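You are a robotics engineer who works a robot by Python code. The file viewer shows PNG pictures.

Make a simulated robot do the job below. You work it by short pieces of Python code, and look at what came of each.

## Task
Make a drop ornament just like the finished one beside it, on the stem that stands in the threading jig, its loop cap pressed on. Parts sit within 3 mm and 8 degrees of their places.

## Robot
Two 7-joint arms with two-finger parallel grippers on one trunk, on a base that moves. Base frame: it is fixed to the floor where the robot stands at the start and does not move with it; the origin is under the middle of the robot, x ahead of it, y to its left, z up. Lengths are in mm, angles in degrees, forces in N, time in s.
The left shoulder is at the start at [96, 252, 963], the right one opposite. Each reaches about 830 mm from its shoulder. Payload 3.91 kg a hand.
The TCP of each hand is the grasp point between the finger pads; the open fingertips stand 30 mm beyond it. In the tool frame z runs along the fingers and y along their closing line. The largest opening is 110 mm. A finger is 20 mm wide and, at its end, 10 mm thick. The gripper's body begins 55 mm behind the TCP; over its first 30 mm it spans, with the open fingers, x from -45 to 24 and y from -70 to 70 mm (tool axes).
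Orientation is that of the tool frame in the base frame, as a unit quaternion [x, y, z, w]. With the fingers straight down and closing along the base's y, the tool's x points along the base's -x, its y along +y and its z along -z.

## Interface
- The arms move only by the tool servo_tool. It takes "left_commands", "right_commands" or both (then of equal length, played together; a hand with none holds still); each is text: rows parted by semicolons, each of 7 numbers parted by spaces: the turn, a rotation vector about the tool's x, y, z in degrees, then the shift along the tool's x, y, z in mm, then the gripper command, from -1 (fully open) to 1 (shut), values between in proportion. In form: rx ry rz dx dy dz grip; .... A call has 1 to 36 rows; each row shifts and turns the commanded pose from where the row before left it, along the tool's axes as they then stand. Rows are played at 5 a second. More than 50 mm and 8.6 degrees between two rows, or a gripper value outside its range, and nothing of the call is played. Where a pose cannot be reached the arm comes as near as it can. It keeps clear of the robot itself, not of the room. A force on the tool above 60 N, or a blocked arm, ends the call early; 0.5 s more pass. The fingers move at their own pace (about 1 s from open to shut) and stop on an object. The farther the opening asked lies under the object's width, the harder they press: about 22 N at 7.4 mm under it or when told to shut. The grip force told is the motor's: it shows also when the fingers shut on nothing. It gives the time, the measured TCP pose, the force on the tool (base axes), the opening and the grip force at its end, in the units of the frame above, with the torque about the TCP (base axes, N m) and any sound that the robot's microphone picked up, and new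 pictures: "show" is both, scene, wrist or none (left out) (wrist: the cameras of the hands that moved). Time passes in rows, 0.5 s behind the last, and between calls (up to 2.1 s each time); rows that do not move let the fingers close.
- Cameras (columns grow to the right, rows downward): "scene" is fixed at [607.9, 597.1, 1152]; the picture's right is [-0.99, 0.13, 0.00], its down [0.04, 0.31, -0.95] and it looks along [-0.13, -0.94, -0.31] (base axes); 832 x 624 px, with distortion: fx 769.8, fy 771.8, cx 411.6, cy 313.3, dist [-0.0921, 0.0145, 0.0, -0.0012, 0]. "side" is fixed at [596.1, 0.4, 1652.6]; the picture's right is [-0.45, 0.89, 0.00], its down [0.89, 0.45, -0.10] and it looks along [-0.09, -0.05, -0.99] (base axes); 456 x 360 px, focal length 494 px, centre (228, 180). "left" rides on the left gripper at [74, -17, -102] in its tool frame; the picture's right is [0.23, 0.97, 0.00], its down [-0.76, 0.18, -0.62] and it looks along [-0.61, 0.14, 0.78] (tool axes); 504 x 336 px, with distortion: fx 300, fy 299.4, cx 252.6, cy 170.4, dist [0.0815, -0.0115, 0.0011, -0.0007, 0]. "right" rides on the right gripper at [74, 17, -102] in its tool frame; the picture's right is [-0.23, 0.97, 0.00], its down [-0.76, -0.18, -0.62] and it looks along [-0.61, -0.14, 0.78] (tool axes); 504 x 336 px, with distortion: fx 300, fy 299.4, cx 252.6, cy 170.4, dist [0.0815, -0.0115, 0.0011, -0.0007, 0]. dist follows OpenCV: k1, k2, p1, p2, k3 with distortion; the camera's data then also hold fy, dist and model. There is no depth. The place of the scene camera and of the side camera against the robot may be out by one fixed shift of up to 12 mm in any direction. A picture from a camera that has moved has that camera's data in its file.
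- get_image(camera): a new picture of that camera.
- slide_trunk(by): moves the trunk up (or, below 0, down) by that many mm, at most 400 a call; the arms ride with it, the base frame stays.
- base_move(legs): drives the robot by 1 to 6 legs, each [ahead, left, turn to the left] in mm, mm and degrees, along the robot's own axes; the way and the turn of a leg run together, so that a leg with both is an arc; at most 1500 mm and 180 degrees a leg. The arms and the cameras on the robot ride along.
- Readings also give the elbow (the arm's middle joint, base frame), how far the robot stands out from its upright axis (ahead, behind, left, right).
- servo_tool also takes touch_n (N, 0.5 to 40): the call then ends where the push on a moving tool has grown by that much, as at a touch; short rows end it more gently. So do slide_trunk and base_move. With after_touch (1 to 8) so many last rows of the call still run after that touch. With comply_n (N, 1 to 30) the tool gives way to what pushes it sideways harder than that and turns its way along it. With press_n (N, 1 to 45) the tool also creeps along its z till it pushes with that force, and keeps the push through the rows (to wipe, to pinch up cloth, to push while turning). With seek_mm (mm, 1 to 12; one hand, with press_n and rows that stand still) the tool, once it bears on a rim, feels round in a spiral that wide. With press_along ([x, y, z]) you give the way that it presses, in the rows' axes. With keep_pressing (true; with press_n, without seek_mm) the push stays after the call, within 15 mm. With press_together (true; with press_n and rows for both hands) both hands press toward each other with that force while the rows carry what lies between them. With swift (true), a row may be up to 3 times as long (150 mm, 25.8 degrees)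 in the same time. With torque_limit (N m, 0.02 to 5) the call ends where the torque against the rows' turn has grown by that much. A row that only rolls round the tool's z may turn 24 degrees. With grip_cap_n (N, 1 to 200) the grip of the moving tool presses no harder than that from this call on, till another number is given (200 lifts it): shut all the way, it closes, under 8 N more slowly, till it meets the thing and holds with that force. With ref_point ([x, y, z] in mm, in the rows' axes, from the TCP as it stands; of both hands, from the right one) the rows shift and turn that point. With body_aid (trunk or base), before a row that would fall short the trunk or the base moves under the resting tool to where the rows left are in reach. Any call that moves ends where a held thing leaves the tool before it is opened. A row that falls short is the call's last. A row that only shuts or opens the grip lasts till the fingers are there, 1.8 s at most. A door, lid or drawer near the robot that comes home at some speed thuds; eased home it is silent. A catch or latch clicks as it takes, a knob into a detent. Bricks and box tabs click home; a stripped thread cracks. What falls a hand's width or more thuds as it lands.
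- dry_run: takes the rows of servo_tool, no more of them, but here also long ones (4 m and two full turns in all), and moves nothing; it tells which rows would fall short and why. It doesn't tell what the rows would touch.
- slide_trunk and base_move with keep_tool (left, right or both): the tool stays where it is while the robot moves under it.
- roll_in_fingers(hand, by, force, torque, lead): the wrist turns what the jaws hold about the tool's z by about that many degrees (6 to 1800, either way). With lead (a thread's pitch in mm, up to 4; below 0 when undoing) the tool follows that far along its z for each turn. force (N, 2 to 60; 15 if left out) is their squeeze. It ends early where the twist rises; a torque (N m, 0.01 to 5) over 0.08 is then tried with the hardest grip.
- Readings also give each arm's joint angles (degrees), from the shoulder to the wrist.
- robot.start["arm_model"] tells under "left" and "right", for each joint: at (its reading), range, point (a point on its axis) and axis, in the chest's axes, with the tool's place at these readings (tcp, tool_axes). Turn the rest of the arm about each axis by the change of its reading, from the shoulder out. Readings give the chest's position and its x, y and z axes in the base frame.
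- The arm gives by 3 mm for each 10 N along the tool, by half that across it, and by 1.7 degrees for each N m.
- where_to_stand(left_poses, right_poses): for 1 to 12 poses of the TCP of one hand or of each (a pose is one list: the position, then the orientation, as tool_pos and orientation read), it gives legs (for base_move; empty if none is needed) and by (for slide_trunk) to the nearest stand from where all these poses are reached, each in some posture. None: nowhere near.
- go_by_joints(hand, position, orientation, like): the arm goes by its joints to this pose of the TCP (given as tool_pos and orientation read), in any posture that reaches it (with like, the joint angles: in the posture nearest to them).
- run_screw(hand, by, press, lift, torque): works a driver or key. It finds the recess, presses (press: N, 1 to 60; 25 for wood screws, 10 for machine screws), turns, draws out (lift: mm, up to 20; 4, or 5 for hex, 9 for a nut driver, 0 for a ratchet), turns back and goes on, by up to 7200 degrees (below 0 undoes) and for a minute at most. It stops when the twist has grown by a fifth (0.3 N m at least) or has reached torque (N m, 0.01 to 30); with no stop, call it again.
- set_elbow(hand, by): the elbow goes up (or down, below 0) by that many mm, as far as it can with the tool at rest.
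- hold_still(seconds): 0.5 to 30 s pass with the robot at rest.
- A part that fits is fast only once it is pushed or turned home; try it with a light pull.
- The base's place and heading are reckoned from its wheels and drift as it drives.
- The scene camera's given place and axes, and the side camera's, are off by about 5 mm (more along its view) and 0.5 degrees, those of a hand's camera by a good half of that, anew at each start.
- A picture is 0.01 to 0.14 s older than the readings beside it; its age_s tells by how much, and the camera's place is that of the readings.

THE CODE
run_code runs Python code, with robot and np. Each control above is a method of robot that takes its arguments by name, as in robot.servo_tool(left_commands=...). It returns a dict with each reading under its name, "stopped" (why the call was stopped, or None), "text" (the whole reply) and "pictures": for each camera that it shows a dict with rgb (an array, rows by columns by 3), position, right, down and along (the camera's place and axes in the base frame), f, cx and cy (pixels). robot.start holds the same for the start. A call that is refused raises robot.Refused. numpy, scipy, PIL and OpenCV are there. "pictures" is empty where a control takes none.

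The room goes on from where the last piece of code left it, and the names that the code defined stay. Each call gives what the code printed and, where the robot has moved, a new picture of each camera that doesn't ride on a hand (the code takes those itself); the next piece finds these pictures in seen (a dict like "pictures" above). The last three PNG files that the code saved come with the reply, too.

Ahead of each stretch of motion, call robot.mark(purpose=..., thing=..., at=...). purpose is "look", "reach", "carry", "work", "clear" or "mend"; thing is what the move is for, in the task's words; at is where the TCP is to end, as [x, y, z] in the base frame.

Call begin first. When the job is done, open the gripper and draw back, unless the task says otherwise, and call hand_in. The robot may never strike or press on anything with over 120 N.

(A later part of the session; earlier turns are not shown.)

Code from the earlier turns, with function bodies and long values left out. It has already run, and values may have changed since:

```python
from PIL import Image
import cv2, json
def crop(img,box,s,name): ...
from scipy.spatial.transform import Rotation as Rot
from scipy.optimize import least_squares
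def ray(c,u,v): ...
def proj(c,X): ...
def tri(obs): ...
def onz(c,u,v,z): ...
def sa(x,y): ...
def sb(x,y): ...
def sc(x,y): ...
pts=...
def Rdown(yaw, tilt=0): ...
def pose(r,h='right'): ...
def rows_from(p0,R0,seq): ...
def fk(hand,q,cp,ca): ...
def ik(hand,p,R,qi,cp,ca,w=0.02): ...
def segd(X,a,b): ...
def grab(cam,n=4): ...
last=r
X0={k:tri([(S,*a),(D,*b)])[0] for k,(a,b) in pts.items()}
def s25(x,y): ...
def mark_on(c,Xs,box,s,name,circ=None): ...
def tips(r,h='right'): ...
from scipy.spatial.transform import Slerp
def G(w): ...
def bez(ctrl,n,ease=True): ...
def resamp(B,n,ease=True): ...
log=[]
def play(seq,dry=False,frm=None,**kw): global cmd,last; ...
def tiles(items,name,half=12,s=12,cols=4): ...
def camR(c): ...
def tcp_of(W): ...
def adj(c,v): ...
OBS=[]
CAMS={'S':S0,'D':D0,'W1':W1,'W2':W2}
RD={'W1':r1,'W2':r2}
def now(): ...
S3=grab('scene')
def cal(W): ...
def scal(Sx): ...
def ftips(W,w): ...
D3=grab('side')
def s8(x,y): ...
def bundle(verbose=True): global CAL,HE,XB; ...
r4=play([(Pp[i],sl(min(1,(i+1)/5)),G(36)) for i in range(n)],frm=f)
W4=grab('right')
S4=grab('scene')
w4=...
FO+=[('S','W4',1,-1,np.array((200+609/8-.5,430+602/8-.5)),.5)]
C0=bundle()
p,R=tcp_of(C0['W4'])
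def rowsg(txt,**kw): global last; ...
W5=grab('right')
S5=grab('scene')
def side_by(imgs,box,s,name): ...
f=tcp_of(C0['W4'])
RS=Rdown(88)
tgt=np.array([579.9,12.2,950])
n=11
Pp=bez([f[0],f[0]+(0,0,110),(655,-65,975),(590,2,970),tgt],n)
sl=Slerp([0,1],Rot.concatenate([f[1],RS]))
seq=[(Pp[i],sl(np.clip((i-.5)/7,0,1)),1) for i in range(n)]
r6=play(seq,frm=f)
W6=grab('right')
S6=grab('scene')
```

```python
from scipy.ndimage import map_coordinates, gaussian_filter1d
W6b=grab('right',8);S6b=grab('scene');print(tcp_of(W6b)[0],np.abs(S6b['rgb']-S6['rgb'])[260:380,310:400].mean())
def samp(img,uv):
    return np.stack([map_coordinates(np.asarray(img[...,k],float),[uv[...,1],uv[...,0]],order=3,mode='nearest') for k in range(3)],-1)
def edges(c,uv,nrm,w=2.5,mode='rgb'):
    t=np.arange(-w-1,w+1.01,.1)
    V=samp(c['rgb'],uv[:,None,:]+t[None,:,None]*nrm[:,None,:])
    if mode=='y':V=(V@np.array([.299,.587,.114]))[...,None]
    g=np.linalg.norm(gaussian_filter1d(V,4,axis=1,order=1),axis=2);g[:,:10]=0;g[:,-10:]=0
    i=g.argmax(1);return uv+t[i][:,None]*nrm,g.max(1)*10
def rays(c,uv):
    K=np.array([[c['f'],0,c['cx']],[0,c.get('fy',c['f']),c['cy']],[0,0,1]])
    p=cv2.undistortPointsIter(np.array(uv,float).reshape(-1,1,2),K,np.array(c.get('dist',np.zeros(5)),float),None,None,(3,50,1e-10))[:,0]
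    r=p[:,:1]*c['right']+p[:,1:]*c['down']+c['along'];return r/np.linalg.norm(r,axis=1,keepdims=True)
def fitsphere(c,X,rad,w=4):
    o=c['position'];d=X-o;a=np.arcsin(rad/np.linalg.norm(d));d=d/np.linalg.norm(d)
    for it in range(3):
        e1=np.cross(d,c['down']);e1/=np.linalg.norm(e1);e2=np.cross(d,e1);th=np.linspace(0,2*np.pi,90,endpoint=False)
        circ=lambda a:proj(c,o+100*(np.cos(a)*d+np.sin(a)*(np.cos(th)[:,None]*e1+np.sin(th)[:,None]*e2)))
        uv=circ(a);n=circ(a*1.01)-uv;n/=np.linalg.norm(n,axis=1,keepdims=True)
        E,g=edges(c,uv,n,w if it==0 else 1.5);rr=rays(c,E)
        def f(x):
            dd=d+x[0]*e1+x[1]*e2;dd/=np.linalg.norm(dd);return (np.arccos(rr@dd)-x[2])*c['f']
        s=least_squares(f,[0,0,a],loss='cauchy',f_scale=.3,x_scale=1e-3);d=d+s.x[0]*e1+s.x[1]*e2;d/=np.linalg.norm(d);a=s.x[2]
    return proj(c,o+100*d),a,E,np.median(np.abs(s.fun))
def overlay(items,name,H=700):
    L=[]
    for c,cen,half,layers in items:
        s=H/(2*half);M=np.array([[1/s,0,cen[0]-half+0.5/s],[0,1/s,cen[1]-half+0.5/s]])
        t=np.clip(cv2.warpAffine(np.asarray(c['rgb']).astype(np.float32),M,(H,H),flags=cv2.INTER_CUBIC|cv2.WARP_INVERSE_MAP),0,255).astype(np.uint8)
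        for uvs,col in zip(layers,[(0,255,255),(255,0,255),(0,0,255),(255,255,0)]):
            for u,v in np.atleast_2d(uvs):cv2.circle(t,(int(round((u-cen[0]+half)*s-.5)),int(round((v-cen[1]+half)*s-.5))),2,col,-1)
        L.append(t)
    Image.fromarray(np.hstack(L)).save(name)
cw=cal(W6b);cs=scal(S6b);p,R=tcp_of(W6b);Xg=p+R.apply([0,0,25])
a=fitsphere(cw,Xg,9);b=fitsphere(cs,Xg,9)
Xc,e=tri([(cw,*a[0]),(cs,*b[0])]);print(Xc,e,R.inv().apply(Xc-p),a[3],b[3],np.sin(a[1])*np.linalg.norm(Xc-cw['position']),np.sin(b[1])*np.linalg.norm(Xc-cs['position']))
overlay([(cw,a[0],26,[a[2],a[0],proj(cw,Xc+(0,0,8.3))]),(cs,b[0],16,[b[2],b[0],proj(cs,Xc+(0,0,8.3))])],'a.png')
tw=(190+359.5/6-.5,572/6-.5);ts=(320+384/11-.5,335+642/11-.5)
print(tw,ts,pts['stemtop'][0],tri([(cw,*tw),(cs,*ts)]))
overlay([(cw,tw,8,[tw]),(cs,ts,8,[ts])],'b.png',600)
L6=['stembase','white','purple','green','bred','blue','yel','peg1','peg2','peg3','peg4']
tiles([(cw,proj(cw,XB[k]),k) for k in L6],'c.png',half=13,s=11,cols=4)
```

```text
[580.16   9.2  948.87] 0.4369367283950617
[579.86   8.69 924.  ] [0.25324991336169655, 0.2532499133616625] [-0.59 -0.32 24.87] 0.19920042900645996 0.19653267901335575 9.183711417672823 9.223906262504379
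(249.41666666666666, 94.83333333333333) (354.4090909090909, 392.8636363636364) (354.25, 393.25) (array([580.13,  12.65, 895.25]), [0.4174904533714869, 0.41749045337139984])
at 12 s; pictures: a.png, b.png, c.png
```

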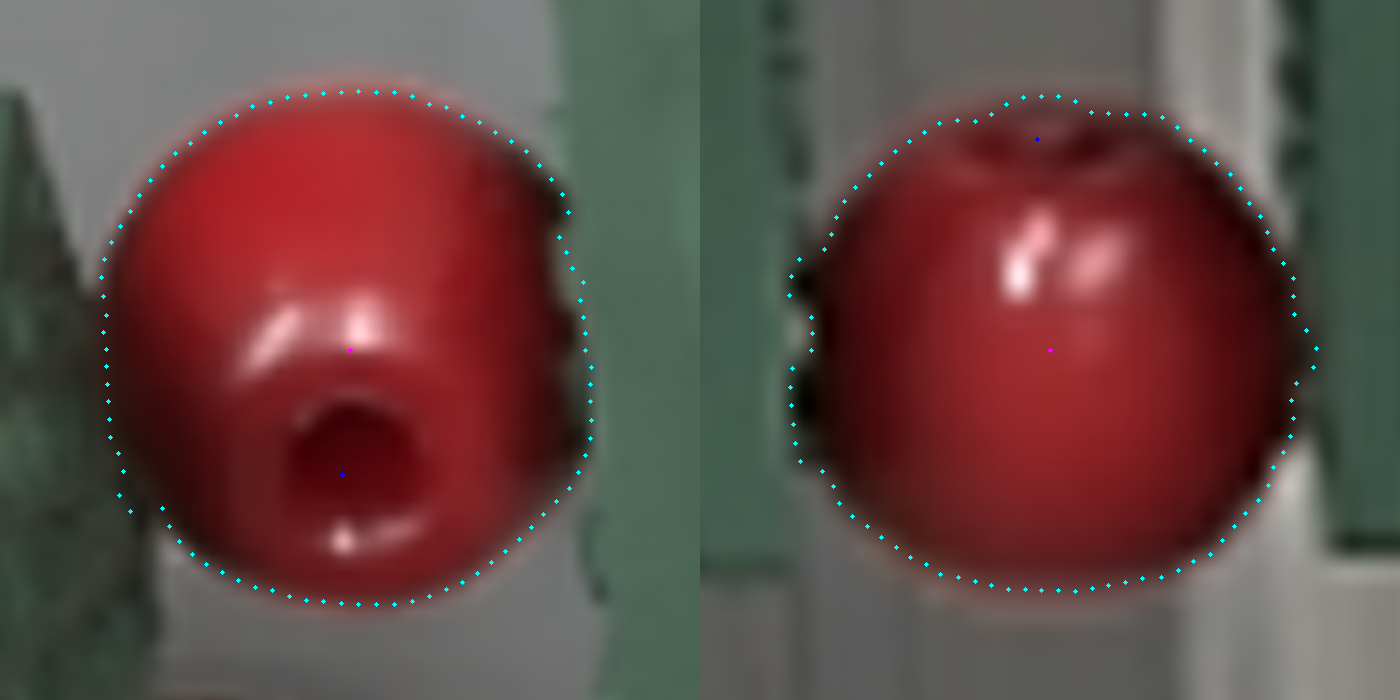

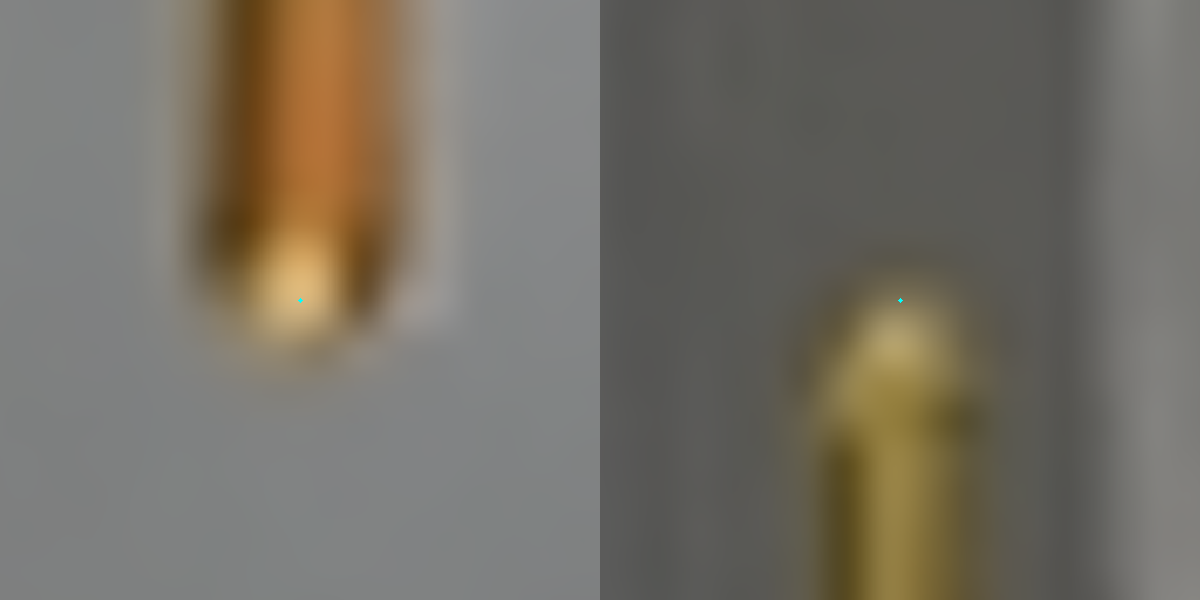

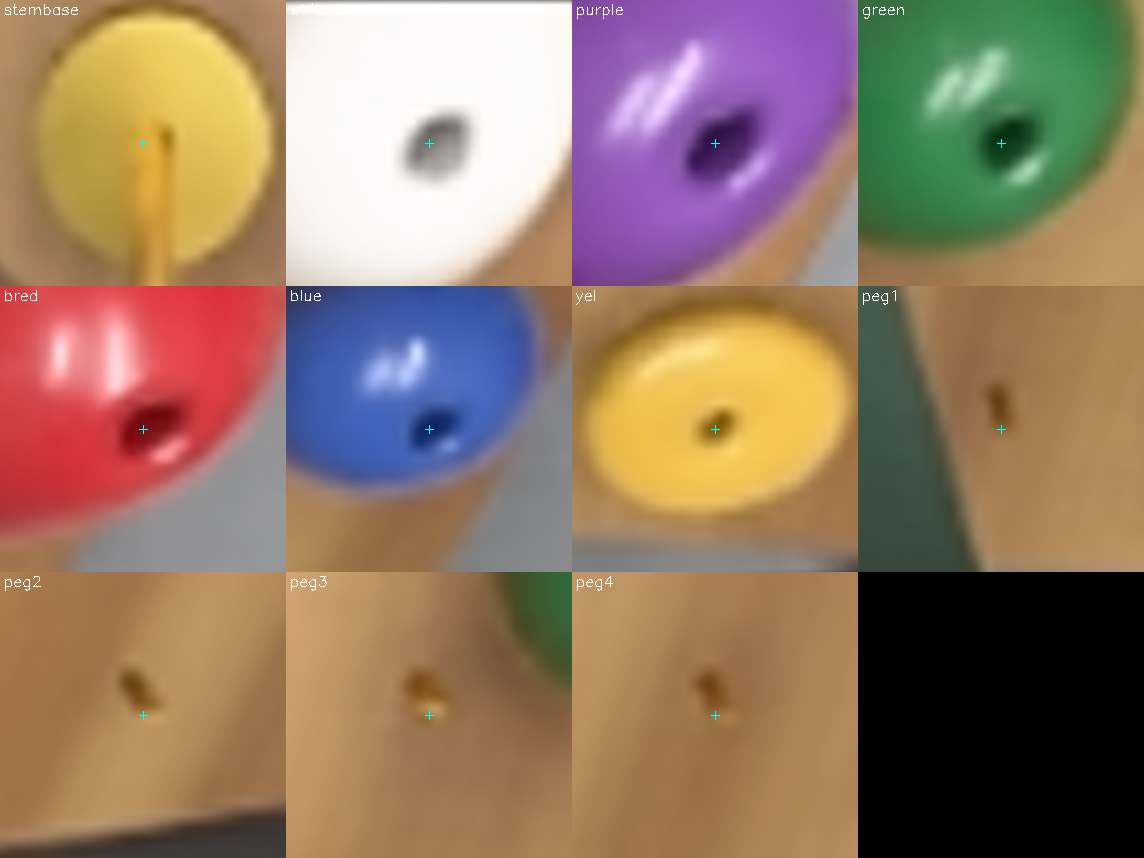

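```python
off={'stembase':(1.1,-.35),'white':(.75,.3),'purple':(.7,.35),'green':(.55,0),'bred':(.75,-.2),'blue':(.55,-.1),'yel':(.2,-.3),'peg1':(.2,-.1),'peg2':(.8,-.3),'peg3':(.4,-.4),'peg4':(.5,-.2)}
CAMS['W6']=W6b;RD['W6']=r6
for k,o in off.items():OBS.append(('W6',k,proj(cw,XB[k])+o,.35))
OBS=[o for o in OBS if not(o[0]=='S' and o[1]=='stemtop')]
OBS+=[('S','stemtop',np.array(ts)+(0,-.1),.25),('W6','stemtop',np.array(tw)+(0,.1),.3)]
X0['held1']=Xc;OBS+=[('S','held1',b[0]+(.3,0),.3),('W6','held1',a[0]+(.4,0),.3)]
FO+=[('S','W6',1,-1,np.array((320+512/11-.5,335+362/11-.5)),.4),('S','W6',1,1,np.array((320+243/11-.5,335+374/11-.5)),.4),
     ('W6','W6',1,-1,np.array((190+219/6-.5,653/6-.5)),.6),('W6','W6',1,1,np.array((190+457/6-.5,602/6-.5)),.6)]
C0=bundle()
p,R=tcp_of(C0['W6']);print(R.inv().apply(XB['held1']-p),XB['stemtop']-XB['held1'],(R*RS.inv()).as_rotvec(degrees=True))
```

```text
cost 28.414257525080522 144 he [0.3  1.4  1.38 0.17 0.33 0.06] 0.8775316042445749 0.276896807881019
S [-2.98  0.46 10.88  0.05  0.01 -0.02]
D [ 8.17  0.44  5.95 -0.27 -0.4  -0.13]
W1 [ 0.44  0.06 -0.21 -0.01  0.04  0.02]
W2 [ 0.75 -0.36 -0.67  0.    0.02 -0.01]
W3 [0.35 0.11 1.23 0.   0.01 0.02]
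W4 [-0.41  0.39  0.23  0.03 -0.01  0.03]
W6 [-0.27  0.32 -0.12 -0.01 -0.01 -0.04]
blue [ 724.09 -152.59  775.16] [('S', [-0.1, 0.2]), ('D', [-0.1, 0.1]), ('W1', [0.0, 0.1]), ('W2', [-0.1, 0.0]), ('W4', [-0.0, 0.1]), ('W6', [-0.1, -0.1])]
boardc1 [ 591.41 -205.82  748.69] [('S', [0.0, -0.1]), ('D', [0.2, 0.0]), ('W1', [-0.1, 0.1])]
boardc2 [803.91 -11.02 748.67] [('S', [-0.5, -0.3]), ('D', [0.1, -0.3]), ('W1', [0.3, -0.4])]
boardc3 [676.53  34.16 748.73] [('S', [0.0, 0.1]), ('D', [-0.1, -0.0])]
boardc4 [ 718.4  -250.7   748.72] [('S', [-0.4, 0.0]), ('D', [0.3, -0.1]), ('W1', [-0.2, -0.2])]
bred [745.76 -90.33 787.62] [('S', [0.3, 0.3]), ('D', [0.1, 0.0]), ('W1', [0.0, 0.5]), ('W2', [0.2, -0.2]), ('W3', [-0.1, 0.1]), ('W4', [0.1, 0.1]), ('W6', [-0.1, 0.1])]
green [692.9  -54.21 772.22] [('S', [0.2, 0.3]), ('D', [-0.4, 0.2]), ('W1', [-0.0, 0.3]), ('W3', [-0.0, -0.1]), ('W4', [-0.0, 0.3]), ('W6', [0.1, -0.1])]
held1 [579.79   8.17 923.64] [('S', [-0.2, 0.0]), ('W6', [-0.1, 0.0])]
peg1 [ 626.95 -188.12  755.77] [('S', [-0.1, 0.1]), ('D', [-0.5, -0.2]), ('W1', [0.3, -0.4]), ('W6', [0.2, -0.1])]
peg2 [ 701.89 -214.76  755.73] [('S', [-0.0, -0.1]), ('D', [-0.3, 0.1]), ('W1', [0.4, 0.1]), ('W6', [-0.3, 0.1])]
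peg3 [671.03 -64.52 755.76] [('S', [0.2, -0.1]), ('D', [0.2, 0.0]), ('W1', [-0.3, -0.2]), ('W3', [0.0, -0.2]), ('W4', [0.1, -0.1]), ('W6', [0.2, 0.2])]
peg4 [ 648.89 -126.21  755.74] [('S', [0.0, -0.3]), ('W2', [-0.3, 0.1]), ('W4', [0.0, -0.2]), ('W6', [0.0, -0.0])]
purple [768.2  -28.54 772.21] [('S', [0.1, 0.0]), ('D', [-0.2, -0.1]), ('W1', [0.0, 0.3]), ('W6', [-0.1, -0.1])]
sred [ 677.73 -103.08  765.53] [('S', [-0.0, 0.3]), ('D', [-0.0, 0.2]), ('W1', [0.2, 0.1]), ('W2', [-0.1, 0.3])]
sred2 [665.4  -74.99 765.51] [('W3', [0.1, 0.3]), ('S', [0.1, -0.1]), ('D', [-0.0, 0.2]), ('W4', [-0.3, -0.3])]
stembase [580.    12.83 775.28] [('S', [-0.1, -0.0]), ('D', [0.1, 0.1]), ('W1', [-0.1, 0.0]), ('W6', [-0.1, 0.0])]
stemtop [580.09  12.3  895.15] [('D', [0.3, -0.2]), ('S', [-0.1, 0.0]), ('W6', [0.0, 0.0])]
tablec [ 461.44 -177.55  741.61] [('S', [-0.0, 0.0]), ('D', [0.0, -0.0])]
white [693.02  -1.77 775.14] [('S', [-0.1, -0.1]), ('D', [0.0, -0.3]), ('W6', [-0.0, -0.1])]
yel [ 663.06 -203.81  757.15] [('S', [0.1, -0.0]), ('D', [0.2, 0.2]), ('W1', [-0.2, -0.2]), ('W2', [0.0, -0.0]), ('W6', [0.2, 0.1])]
[ 0.21 -0.43  0.15  0.15  0.23  0.29  0.39  0.11  0.27  0.11  0.32  0.05
 -0.46 -0.47  0.3  -0.99  0.09  0.25  0.13 -0.25  0.81 -0.19  0.74  0.26
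  0.1  -0.28 -0.16 -0.34  0.45 -0.38]
W1 tcp [ 549.62 -202.04 1035.84] [ 548.1 -202.5 1034.3] [ 549.68 -202.58 1035.62] [ 548.8  -202.89 1035.28]
W2 tcp [ 679.94 -107.11  872.11] [ 678.9 -107.   872.4] [ 679.01 -107.62  871.82] [ 679.31 -106.72  871.  ]
W3 tcp [ 679.25 -102.43  794.32] [ 678.5 -102.3  792.5] [ 679.08 -101.53  795.21] [ 678.42 -101.41  792.82]
W4 tcp [665.04 -74.98 782.1 ] [665.6 -73.8 782.2] [665.63 -74.99 782.07] [664.53 -74.24 782.41]
W6 tcp [579.83   9.08 949.18] [579.    9.4 949.1] [580.16   9.2  948.87] [578.17   9.61 948.45]
[-0.99 -0.02 25.54] [  0.29   4.14 -28.49] [ 0.16 -0.04  0.09]
at 12 s; pictures: none, as the robot has not moved
```

```python
def wimg(c,img):
    c=dict(c);c['rgb']=img['rgb'];return c
Xg=XB['sred2']-(0,0,8)
vs=[CAL['W3'],CAL['W4'],wimg(CAL['S'],S3),wimg(CAL['S'],S4),wimg(CAL['D'],D3),wimg(CAL['W4'],W5)]
F=[fitsphere(c,Xg,9.1,w=2) for c in vs]
Xc0,e=tri([(c,*f[0]) for c,f in zip(vs[:5],F)]);print(Xc0,e,XB['sred2'])
print([np.sin(f[1])*np.linalg.norm(Xc0-c['position']) for c,f in zip(vs,F)],[f[0] for f in F],a[0])
p,R=tcp_of(C0['W4']);print(R.inv().apply(Xc0-p))
overlay([(c,f[0],f[1]*c['f']*1.5,[f[2],f[0]]) for c,f in zip(vs,F)][:3],'a.png',500)
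# luminance and chroma of the held bead
def ych(c,k):
    c=dict(c);Y=cv2.cvtColor(np.asarray(c['rgb']).astype(np.float32)/255,cv2.COLOR_RGB2YCrCb)[...,k]*255
    Y=Y*1.6 if k==0 else (Y-110)*2.5
    c['rgb']=np.repeat(Y[...,None],3,2);return c
def ring(c,X,rad):
    o=c['position'];d=X-o;al=np.arcsin(rad/np.linalg.norm(d));d=d/np.linalg.norm(d)
    e1=np.cross(d,c['down']);e1/=np.linalg.norm(e1);e2=np.cross(d,e1);th=np.linspace(0,2*np.pi,48,endpoint=False)
    return proj(c,o+100*(np.cos(al)*d+np.sin(al)*(np.cos(th)[:,None]*e1+np.sin(th)[:,None]*e2)))
cw=CAL['W6'];cs=scal(S6b)
overlay([(ych(cw,k),a[0],26,[ring(cw,XB['held1'],9.15)]) for k in(0,1)],'b.png')
overlay([(ych(cs,k),b[0],16,[ring(cs,XB['held1'],9.15)]) for k in(0,1)],'c.png')
```

```text
[664.64 -75.12 757.42] [0.6616392920122786, 0.7796899808504641, 0.44201610252927565, 0.6260973100151355, 2.335066972922072] [665.4  -74.99 765.51]
[np.float64(9.086136220013985), np.float64(8.887108789466572), np.float64(9.099993407450087), np.float64(9.280599363889358), np.float64(6.360943985370807), np.float64(9.049378967960326)] [array([207.8 ,  70.07]), array([251.31, 127.05]), array([264.21, 491.89]), array([264.06, 491.67]), array([172.7 , 242.84]), array([249.87, 127.57])] [250.51 127.68]
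[-0.2  -0.37 24.69]
at 12 s; pictures: a.png, b.png, c.png
```

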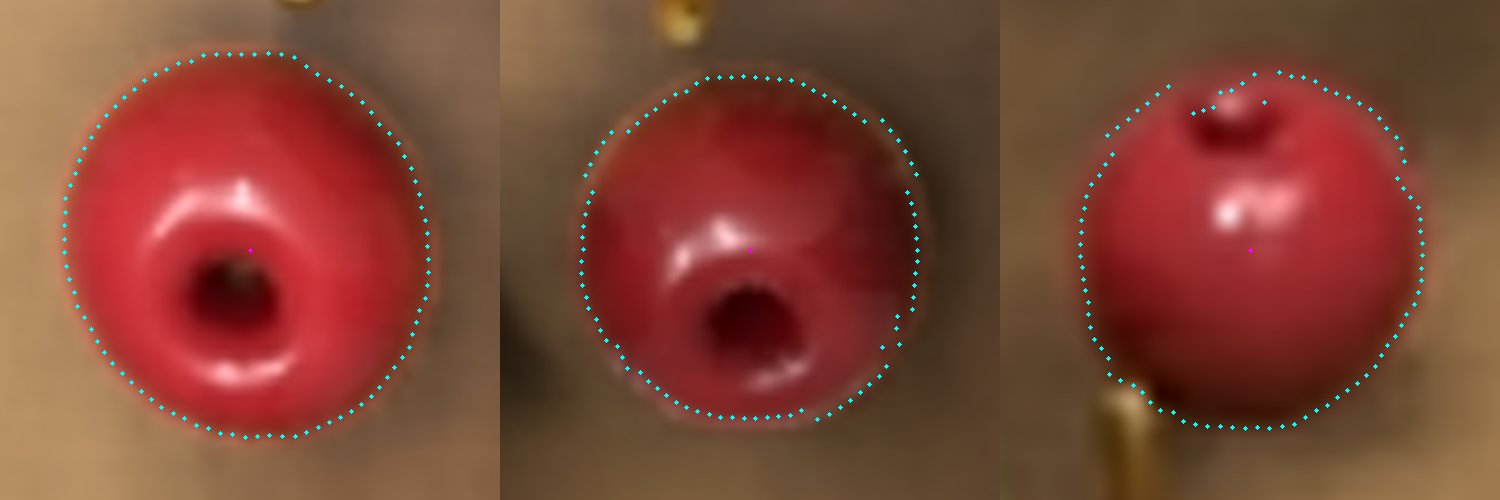

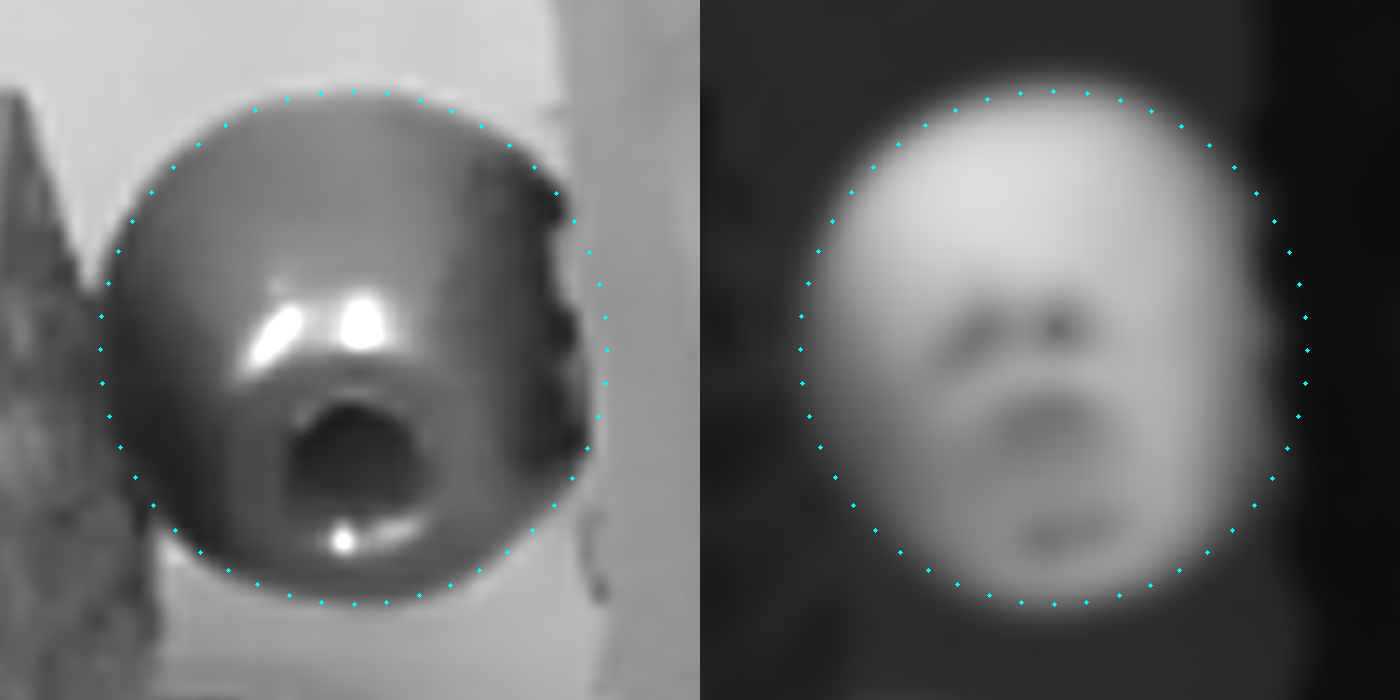

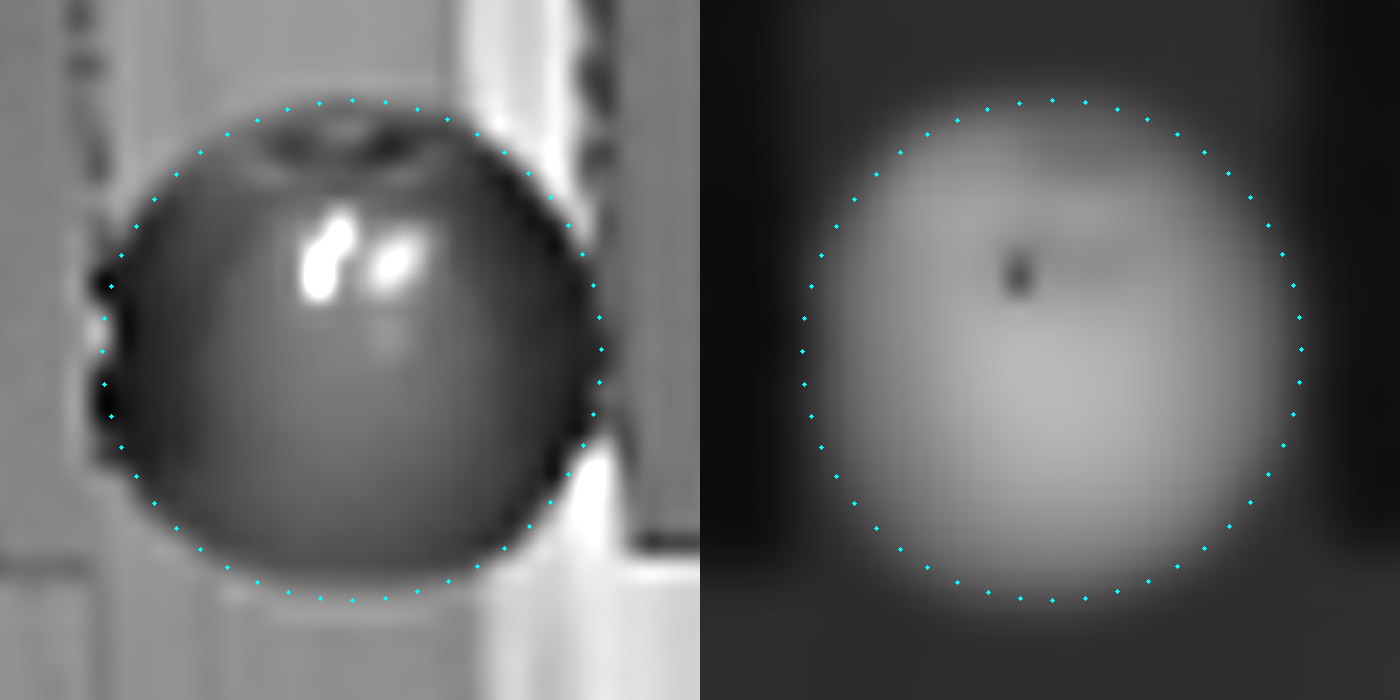

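```python
def lum(c):return (np.asarray(c['rgb'],float)@[.299,.587,.114])
def match(cref,cnew,X,nrm,hw=(7,7),sr=5):
    u0=proj(cnew,X);st=.25;H,Wd=cnew['rgb'].shape[:2]
    if not(hw[0]+1<u0[0]<Wd-hw[0]-2 and hw[1]+1<u0[1]<H-hw[1]-2):return None
    gx,gy=np.meshgrid(np.arange(-hw[0],hw[0]+.01,st),np.arange(-hw[1],hw[1]+.01,st))
    uv=np.stack([gx.ravel(),gy.ravel()],1)+u0;r=rays(cnew,uv);o=cnew['position']
    Q=o+r*(((X-o)@nrm)/(r@nrm))[:,None];ur=proj(cref,Q)
    T=map_coordinates(lum(cref),[ur[:,1],ur[:,0]],order=3,mode='nearest').reshape(gx.shape).astype(np.float32)
    hx,hy=np.meshgrid(np.arange(-hw[0]-sr,hw[0]+sr+.01,st),np.arange(-hw[1]-sr,hw[1]+sr+.01,st))
    I=map_coordinates(lum(cnew),[hy+u0[1],hx+u0[0]],order=3,mode='nearest').astype(np.float32)
    M=cv2.matchTemplate(I,T,cv2.TM_CCOEFF_NORMED);j,i=np.unravel_index(M.argmax(),M.shape)
    if min(i,j)==0 or i==M.shape[1]-1 or j==M.shape[0]-1:return None
    sub=lambda a,b,c:(a-c)/(2*(a-2*b+c))
    return u0+(np.array([i+sub(*M[j,i-1:i+2]),j+sub(*M[j-1:j+2,i])])*st-sr),float(M.max())
REFW=CAL['W6'];REFS=scal(S6b);REFP=tcp_of(C0['W6']);UP=np.array([0,0,1.])
LM=['stembase','white','purple','green','bred','blue','yel','peg1','peg2','peg3','peg4']
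def locate(W,Sx,lm=None,ref=None,scene=True,vb=True):
    v=np.zeros(6);cs=scal(Sx);ref=ref or REFW
    for it in range(2):
        c=cal(adj(W,v));ob=[]
        for k in (lm or LM):
            m=match(ref,c,XB[k],UP,hw=(12,12) if k=='stembase' else (6,6),sr=6 if it==0 else 2)
            if m and m[1]>.8:ob.append((k,*m))
        so=[]
        if scene:
            p,R=tcp_of(adj(W,v));dR=R*REFP[1].inv()
            cr=dict(REFS);cr['position']=p+dR.apply(REFS['position']-REFP[0])
            for k in('right','down','along'):cr[k]=dR.apply(REFS[k])
            for q in [(24,-38,-63),(24,38,-63),(24,0,-86)]:
                m=match(cr,cs,p+R.apply(q),R.apply([1,0,0]),hw=(13,7),sr=5)
                if m and m[1]>.85:so.append((q,*m))
        def f(v):
            c0=adj(W,v);c=cal(c0);p,R=tcp_of(c0)
            return np.concatenate([(proj(c,XB[k])-uv)/.2 for k,uv,_ in ob]+[(proj(cs,p+R.apply(q))-uv)/.15 for q,uv,_ in so]+[v/([1]*3+[.1]*3)])
        s=least_squares(f,v,loss='soft_l1');v=s.x
    p,R=tcp_of(adj(W,v))
    if vb:print([(k,round(q,2)) for k,_,q in ob+so],'res',np.round(s.fun,1));print('located',p,'rot',(R*RS.inv()).as_rotvec(degrees=True))
    return p,R,cal(adj(W,v))
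f=REFP;BT=np.array([-.7,0,25.1])
d=XB['stemtop']-(f[0]+f[1].apply(BT));print(d)
r7=play([(f[0]+(d[0]*.7,d[1]*.7,-6),f[1],1),(f[0]+(d[0],d[1],-11),f[1],1),(f[0]+(d[0],d[1],-14),f[1],1)],frm=f)
W7=grab('right',6);S7=grab('scene')
p,R,cw=locate(W7,S7);print('to go',XB['stemtop']-(p+R.apply(BT)))
crop(S7['rgb'],(320,345,390,425),11,'b.png')
mark_on(cw,[p+R.apply(BT)-(0,0,z) for z in range(0,150,10)],(190,0,310,170),6,'c.png')
```

```text
[  0.27   3.85 -28.93]
t 13.2 stopped None pos [579.   14.4 935.1] err [-1.1   1.47 -0.08] rot err [-0.07  0.12  0.13]
{'right_orientation': [0.718, 0.696, 0.0, -0.001], 'right_wrist_force': [-0.6, -0.7, 0.1], 'right_ft_torque': [0.02, 0.01, 0.0], 'right_width': 17.8, 'right_gripper_force': 14.3, 'right_joint angles': [154.2, 23.0, -95.0, 97.7, -65.2, 92.2, -2.2], 'right_elbow': [530.4, -289.9, 1102.3], "right joints allow a turn about the tool's z of": [180.0, -170.0], 'robot x, y, heading': [86.1, -21.6, 12.1], 'chest position': [163.1, -5.0, 974.3]}
[('stembase', 0.95), ('white', 1.0), ('purple', 0.99), ('green', 0.99), ('bred', 0.98), ('blue', 0.98), ('peg1', 0.88), ('peg3', 0.93), ('peg4', 0.95), ((24, -38, -63), 0.99), ((24, 38, -63), 1.0), ((24, 0, -86), 0.94)] res [ 0.4 -0.2 -0.1  0.1 -0.   0.1  0.1 -0.2  0.3 -0.8 -0.4 -0.5 -2.5  2.9
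 -0.3  0.2  0.9  0.5  0.3  0.1  0.1  0.4 -0.3 -0.4  1.8 -0.1 -0.4 -0.6
 -0.5  0. ]
located [580.97  14.93 937.24] rot [0.02 0.02 0.08]
to go [ -0.85  -1.93 -17.  ]
at 13 s; pictures: scene, side, b.png, c.png
```

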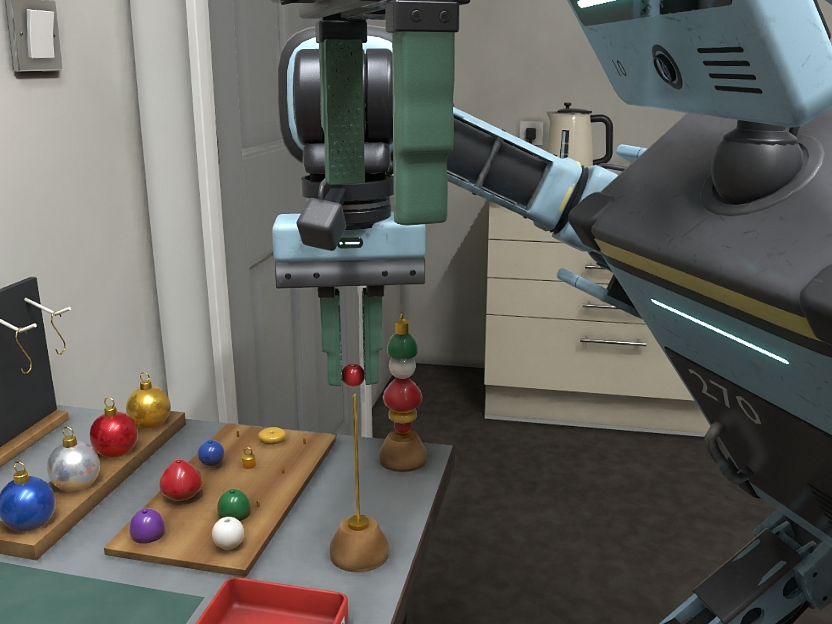

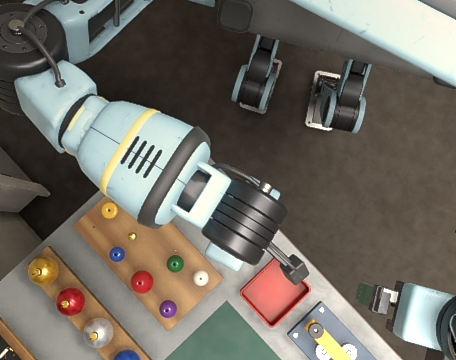

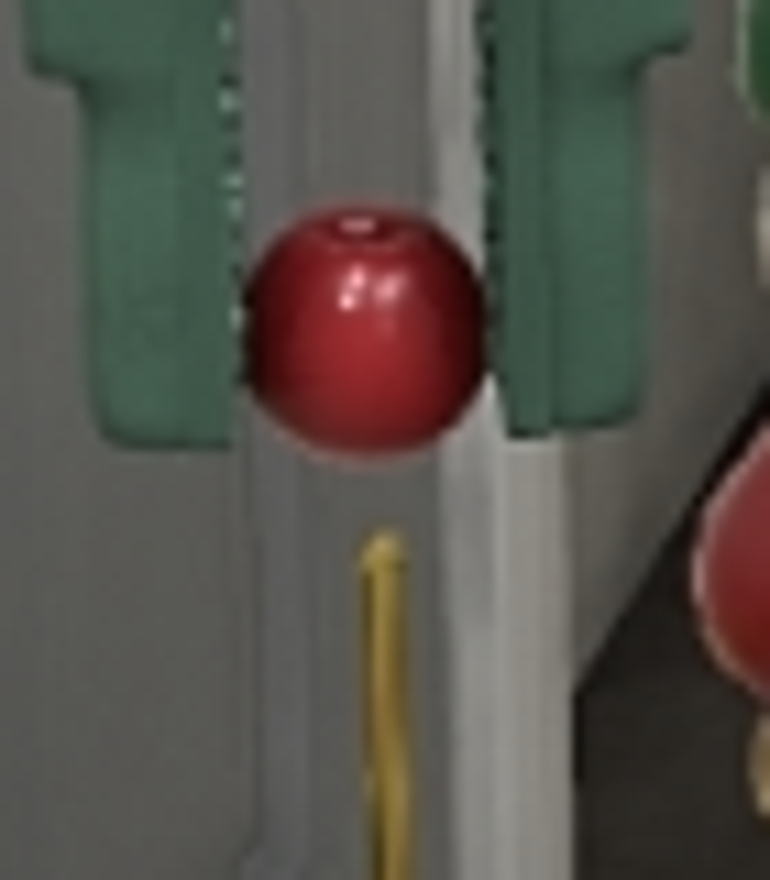

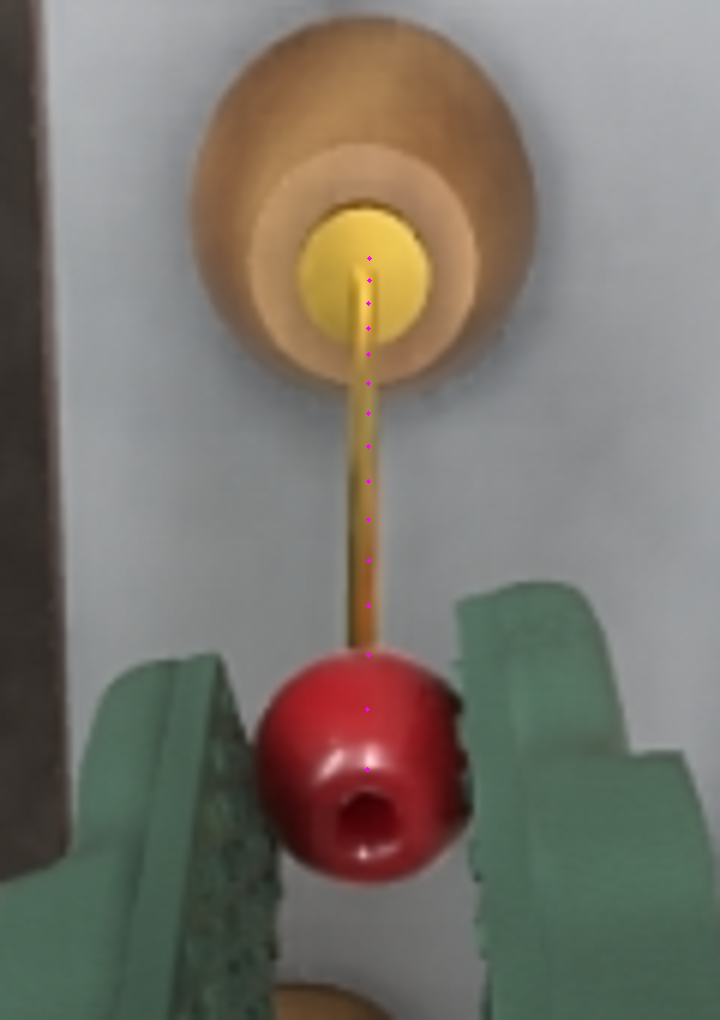

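```python
def nudge(dl,g=1,**kw):
    # list of base-frame shifts
    global last
    R=pose(last)[1]
    rows='; '.join('0 0 0 %.3f %.3f %.3f %.3f'%(*R.inv().apply(d),g) for d in dl)
    r=robot.servo_tool(right_commands=rows,**kw);last=r;log.append(r)
    print({k:v for k,v in r.items() if not k.startswith('left') and k not in('text','pictures','chest axes','stands out','trunk travel left (down, up)','right_elbow','chest position',"right joints allow a turn about the tool's z of",'robot x, y, heading')})
    return r
def look(lm=None,scene=True,vb=False):
    global Wn,Sn,pn,Rn,cwn
    Wn=grab('right',6);Sn=grab('scene',3);pn,Rn,cwn=locate(Wn,Sn,lm=lm,scene=scene,vb=vb)
    d=XB['stemtop']-(pn+Rn.apply(BT));print('at',pn,'rot',(Rn*RS.inv()).as_rotvec(degrees=True),'to go',d);return d
LM.remove('peg1')
nudge([(-.6,-1.3,-2),(-.25,-.6,-2),(0,0,-1)])
d=look(vb=True)
crop(Sn['rgb'],(320,345,390,425),11,'b.png')
```

```text
{'stopped': None, 't': 14.1, 'right_tool_pos': [577.6, 13.6, 930.7], 'right_orientation': [0.718, 0.696, 0.0, -0.001], 'right_wrist_force': [-0.4, 0.6, -0.8], 'right_ft_torque': [0.0, 0.02, -0.01], 'right_width': 17.8, 'right_gripper_force': 14.9, 'right_joint angles': [153.9, 23.4, -95.2, 98.8, -65.6, 91.6, -1.6]}
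[('stembase', 0.93), ('white', 1.0), ('green', 0.99), ('bred', 0.98), ('blue', 0.98), ('peg3', 0.92), ('peg4', 0.97), ((24, -38, -63), 0.99), ((24, 38, -63), 0.99), ((24, 0, -86), 0.94)] res [ 0.3 -0.2  0.   0.1  0.1  0.1 -0.6 -0.2 -0.2  0.3 -0.1 -0.9  0.5  0.5
  0.1  0.3  0.3  0.1 -0.4 -0.1  1.4  0.8 -0.7  0.1 -0.4  0.2]
located [578.87  13.46 932.31] rot [ 0.12 -0.    0.09]
at [578.87  13.46 932.31] rot [ 0.12 -0.    0.09] to go [  1.24  -0.51 -12.07]
at 14 s; pictures: scene, side, b.png
```

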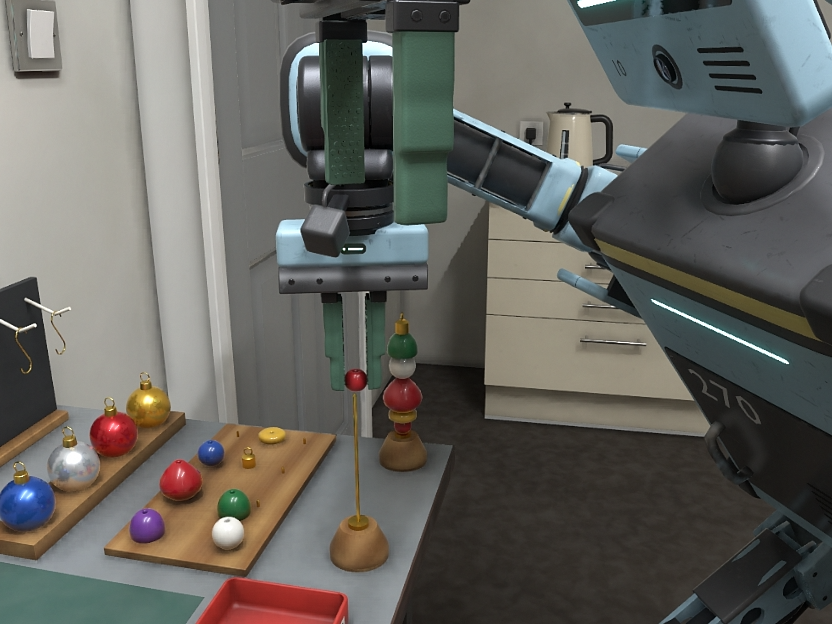

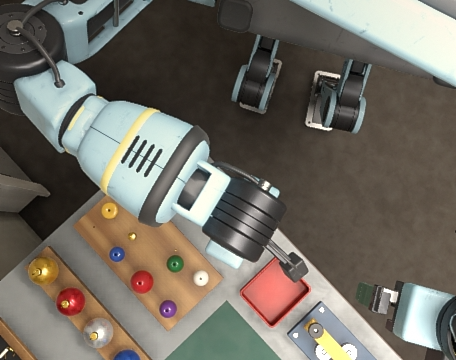

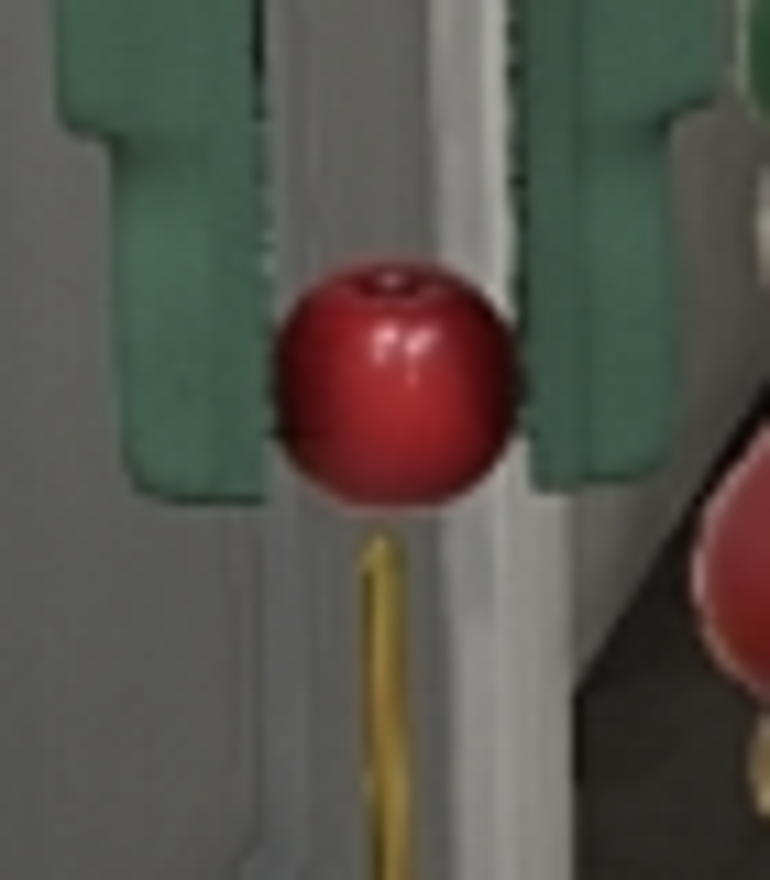

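```python
nudge([(.6,-.15,-1),(.25,0,-1.5),(0,0,-2),(0,0,-2.5),(0,0,-3),(0,0,-4),(0,0,-5),(0,0,-5),(0,0,-5)],touch_n=3)
d=look(vb=True)
crop(Sn['rgb'],(320,365,390,445),11,'b.png')
crop(Wn['rgb'],(190,20,310,190),6,'c.png')
```

```text
{'stopped': None, 't': 16.4, 'right_tool_pos': [578.5, 13.6, 902.5], 'right_orientation': [0.718, 0.696, 0.0, -0.001], 'right_wrist_force': [0.5, -0.3, 0.5], 'right_ft_torque': [0.02, -0.01, 0.02], 'right_width': 17.8, 'right_gripper_force': 15.3, 'right_joint angles': [151.3, 23.8, -96.5, 100.7, -68.4, 89.1, -0.7]}
[('stembase', 0.93), ('white', 0.99), ('green', 0.97), ('bred', 0.97), ('blue', 0.95), ('peg3', 0.9), ('peg4', 0.96), ((24, -38, -63), 0.98), ((24, 38, -63), 1.0), ((24, 0, -86), 0.88)] res [ 0.5 -0.4 -0.4  0.1 -0.5 -0.1  0.3 -0.6 -0.5  0.3  0.6 -0.1 -0.1  1.5
  1.   0.5  0.1  0.3 -1.1 -0.7  0.6  0.2 -0.1 -0.3 -0.3  0.1]
located [580.57  13.62 903.53] rot [ 0.02 -0.03  0.12]
at [580.57  13.62 903.53] rot [ 0.02 -0.03  0.12] to go [-0.47 -0.62 16.71]
at 16 s; pictures: scene, side, b.png, c.png
```

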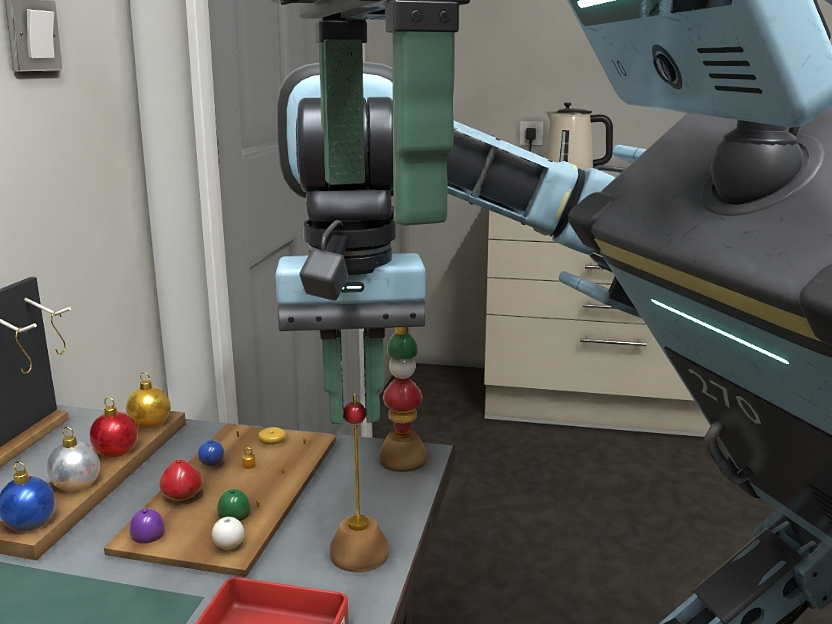

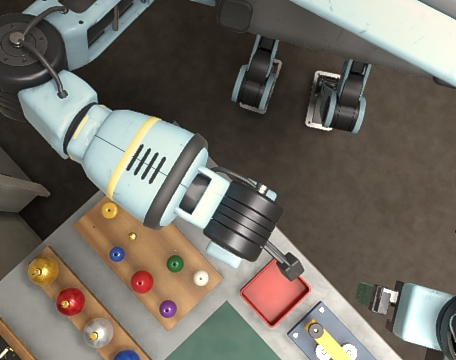

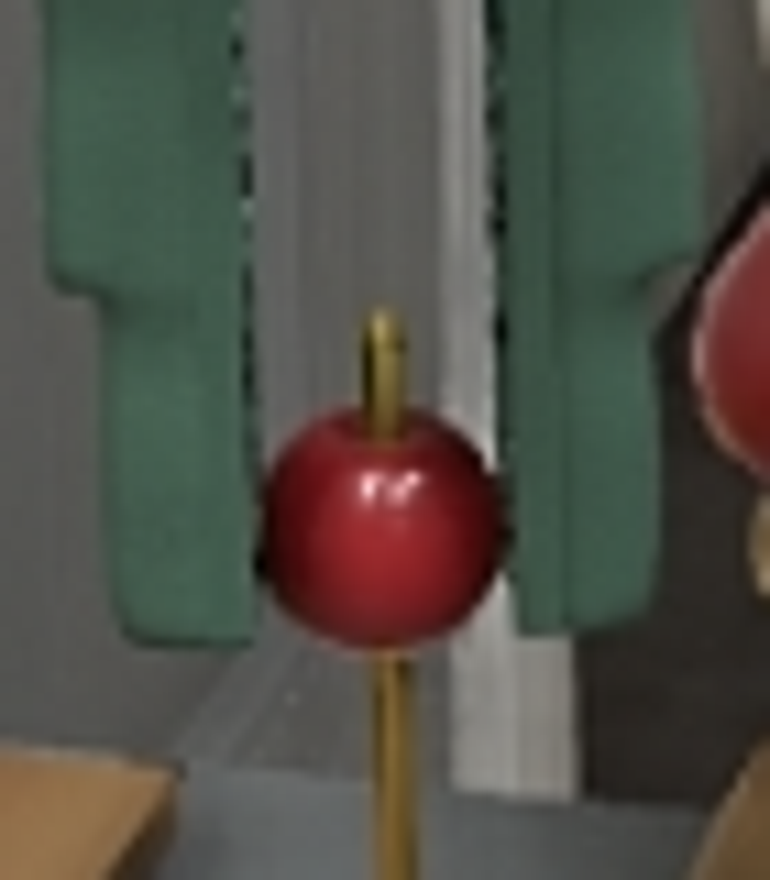

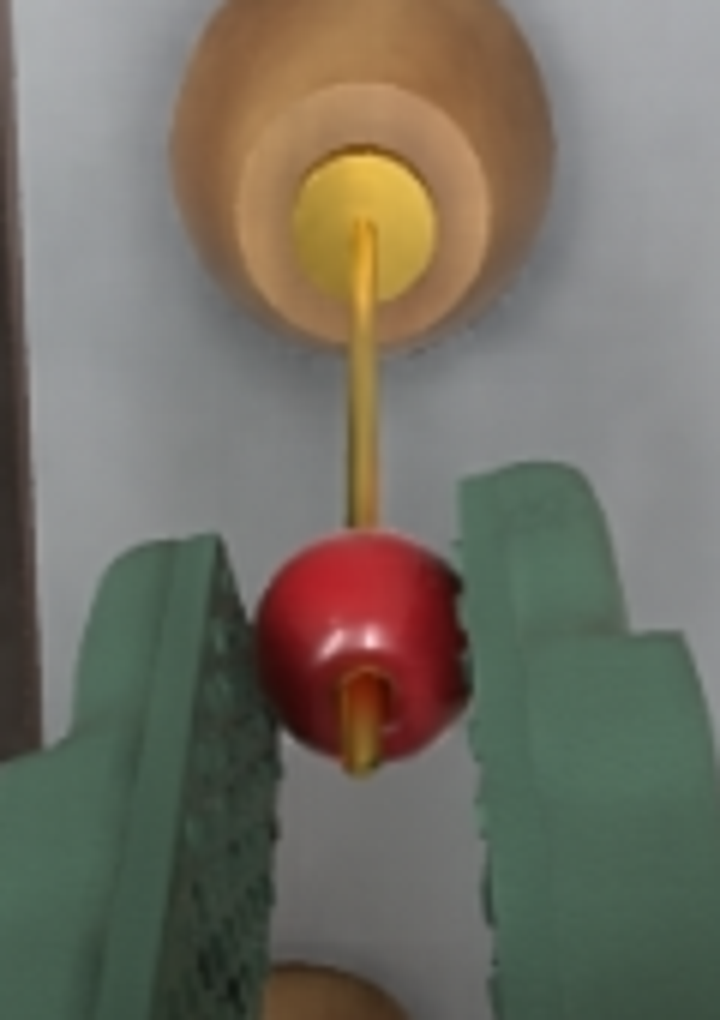

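```python
r=nudge([(-.1,0,-14.5)]*4,touch_n=4)
d=look(vb=False)
crop(Sn['rgb'],(300,350,410,540),5,'b.png')
if r['stopped'] is None:
    robot.mark(purpose='clear',thing='small red bead',at=[580,13,846])
    nudge([(0,0,0)],g=G(48))
    Sx=grab('scene',2);crop(Sx['rgb'],(300,370,410,580),5,'c.png')
    Wx=grab('right',4);crop(Wx['rgb'],(0,0,504,336),2,'a.png')
```

```text
{'stopped': None, 't': 19.1, 'right_tool_pos': [578.9, 14.6, 846.6], 'right_orientation': [0.717, 0.697, 0.0, -0.001], 'right_wrist_force': [-0.4, 0.5, 0.2], 'right_ft_torque': [-0.03, 0.01, 0.01], 'right_width': 17.8, 'right_gripper_force': 15.2, 'right_joint angles': [147.0, 24.0, -100.5, 103.8, -73.4, 83.6, 0.9]}
at [580.73  14.21 848.22] rot [0.07 0.13 0.12] to go [-0.56 -1.24 72.03]
{'stopped': None, 't': 19.9, 'right_tool_pos': [579.9, 14.0, 846.8], 'right_orientation': [0.718, 0.696, 0.003, -0.003], 'right_wrist_force': [-0.7, 0.0, 0.4], 'right_mean force': [0.12, 0.18, -0.32], 'right_ft_torque': [0.02, -0.02, 0.0], 'right_width': 47.6, 'right_gripper_force': 0.1, 'right_joint angles': [147.0, 24.2, -100.4, 103.8, -73.5, 83.4, 0.9]}
at 20 s; pictures: scene, side, b.png, c.png, a.png
```

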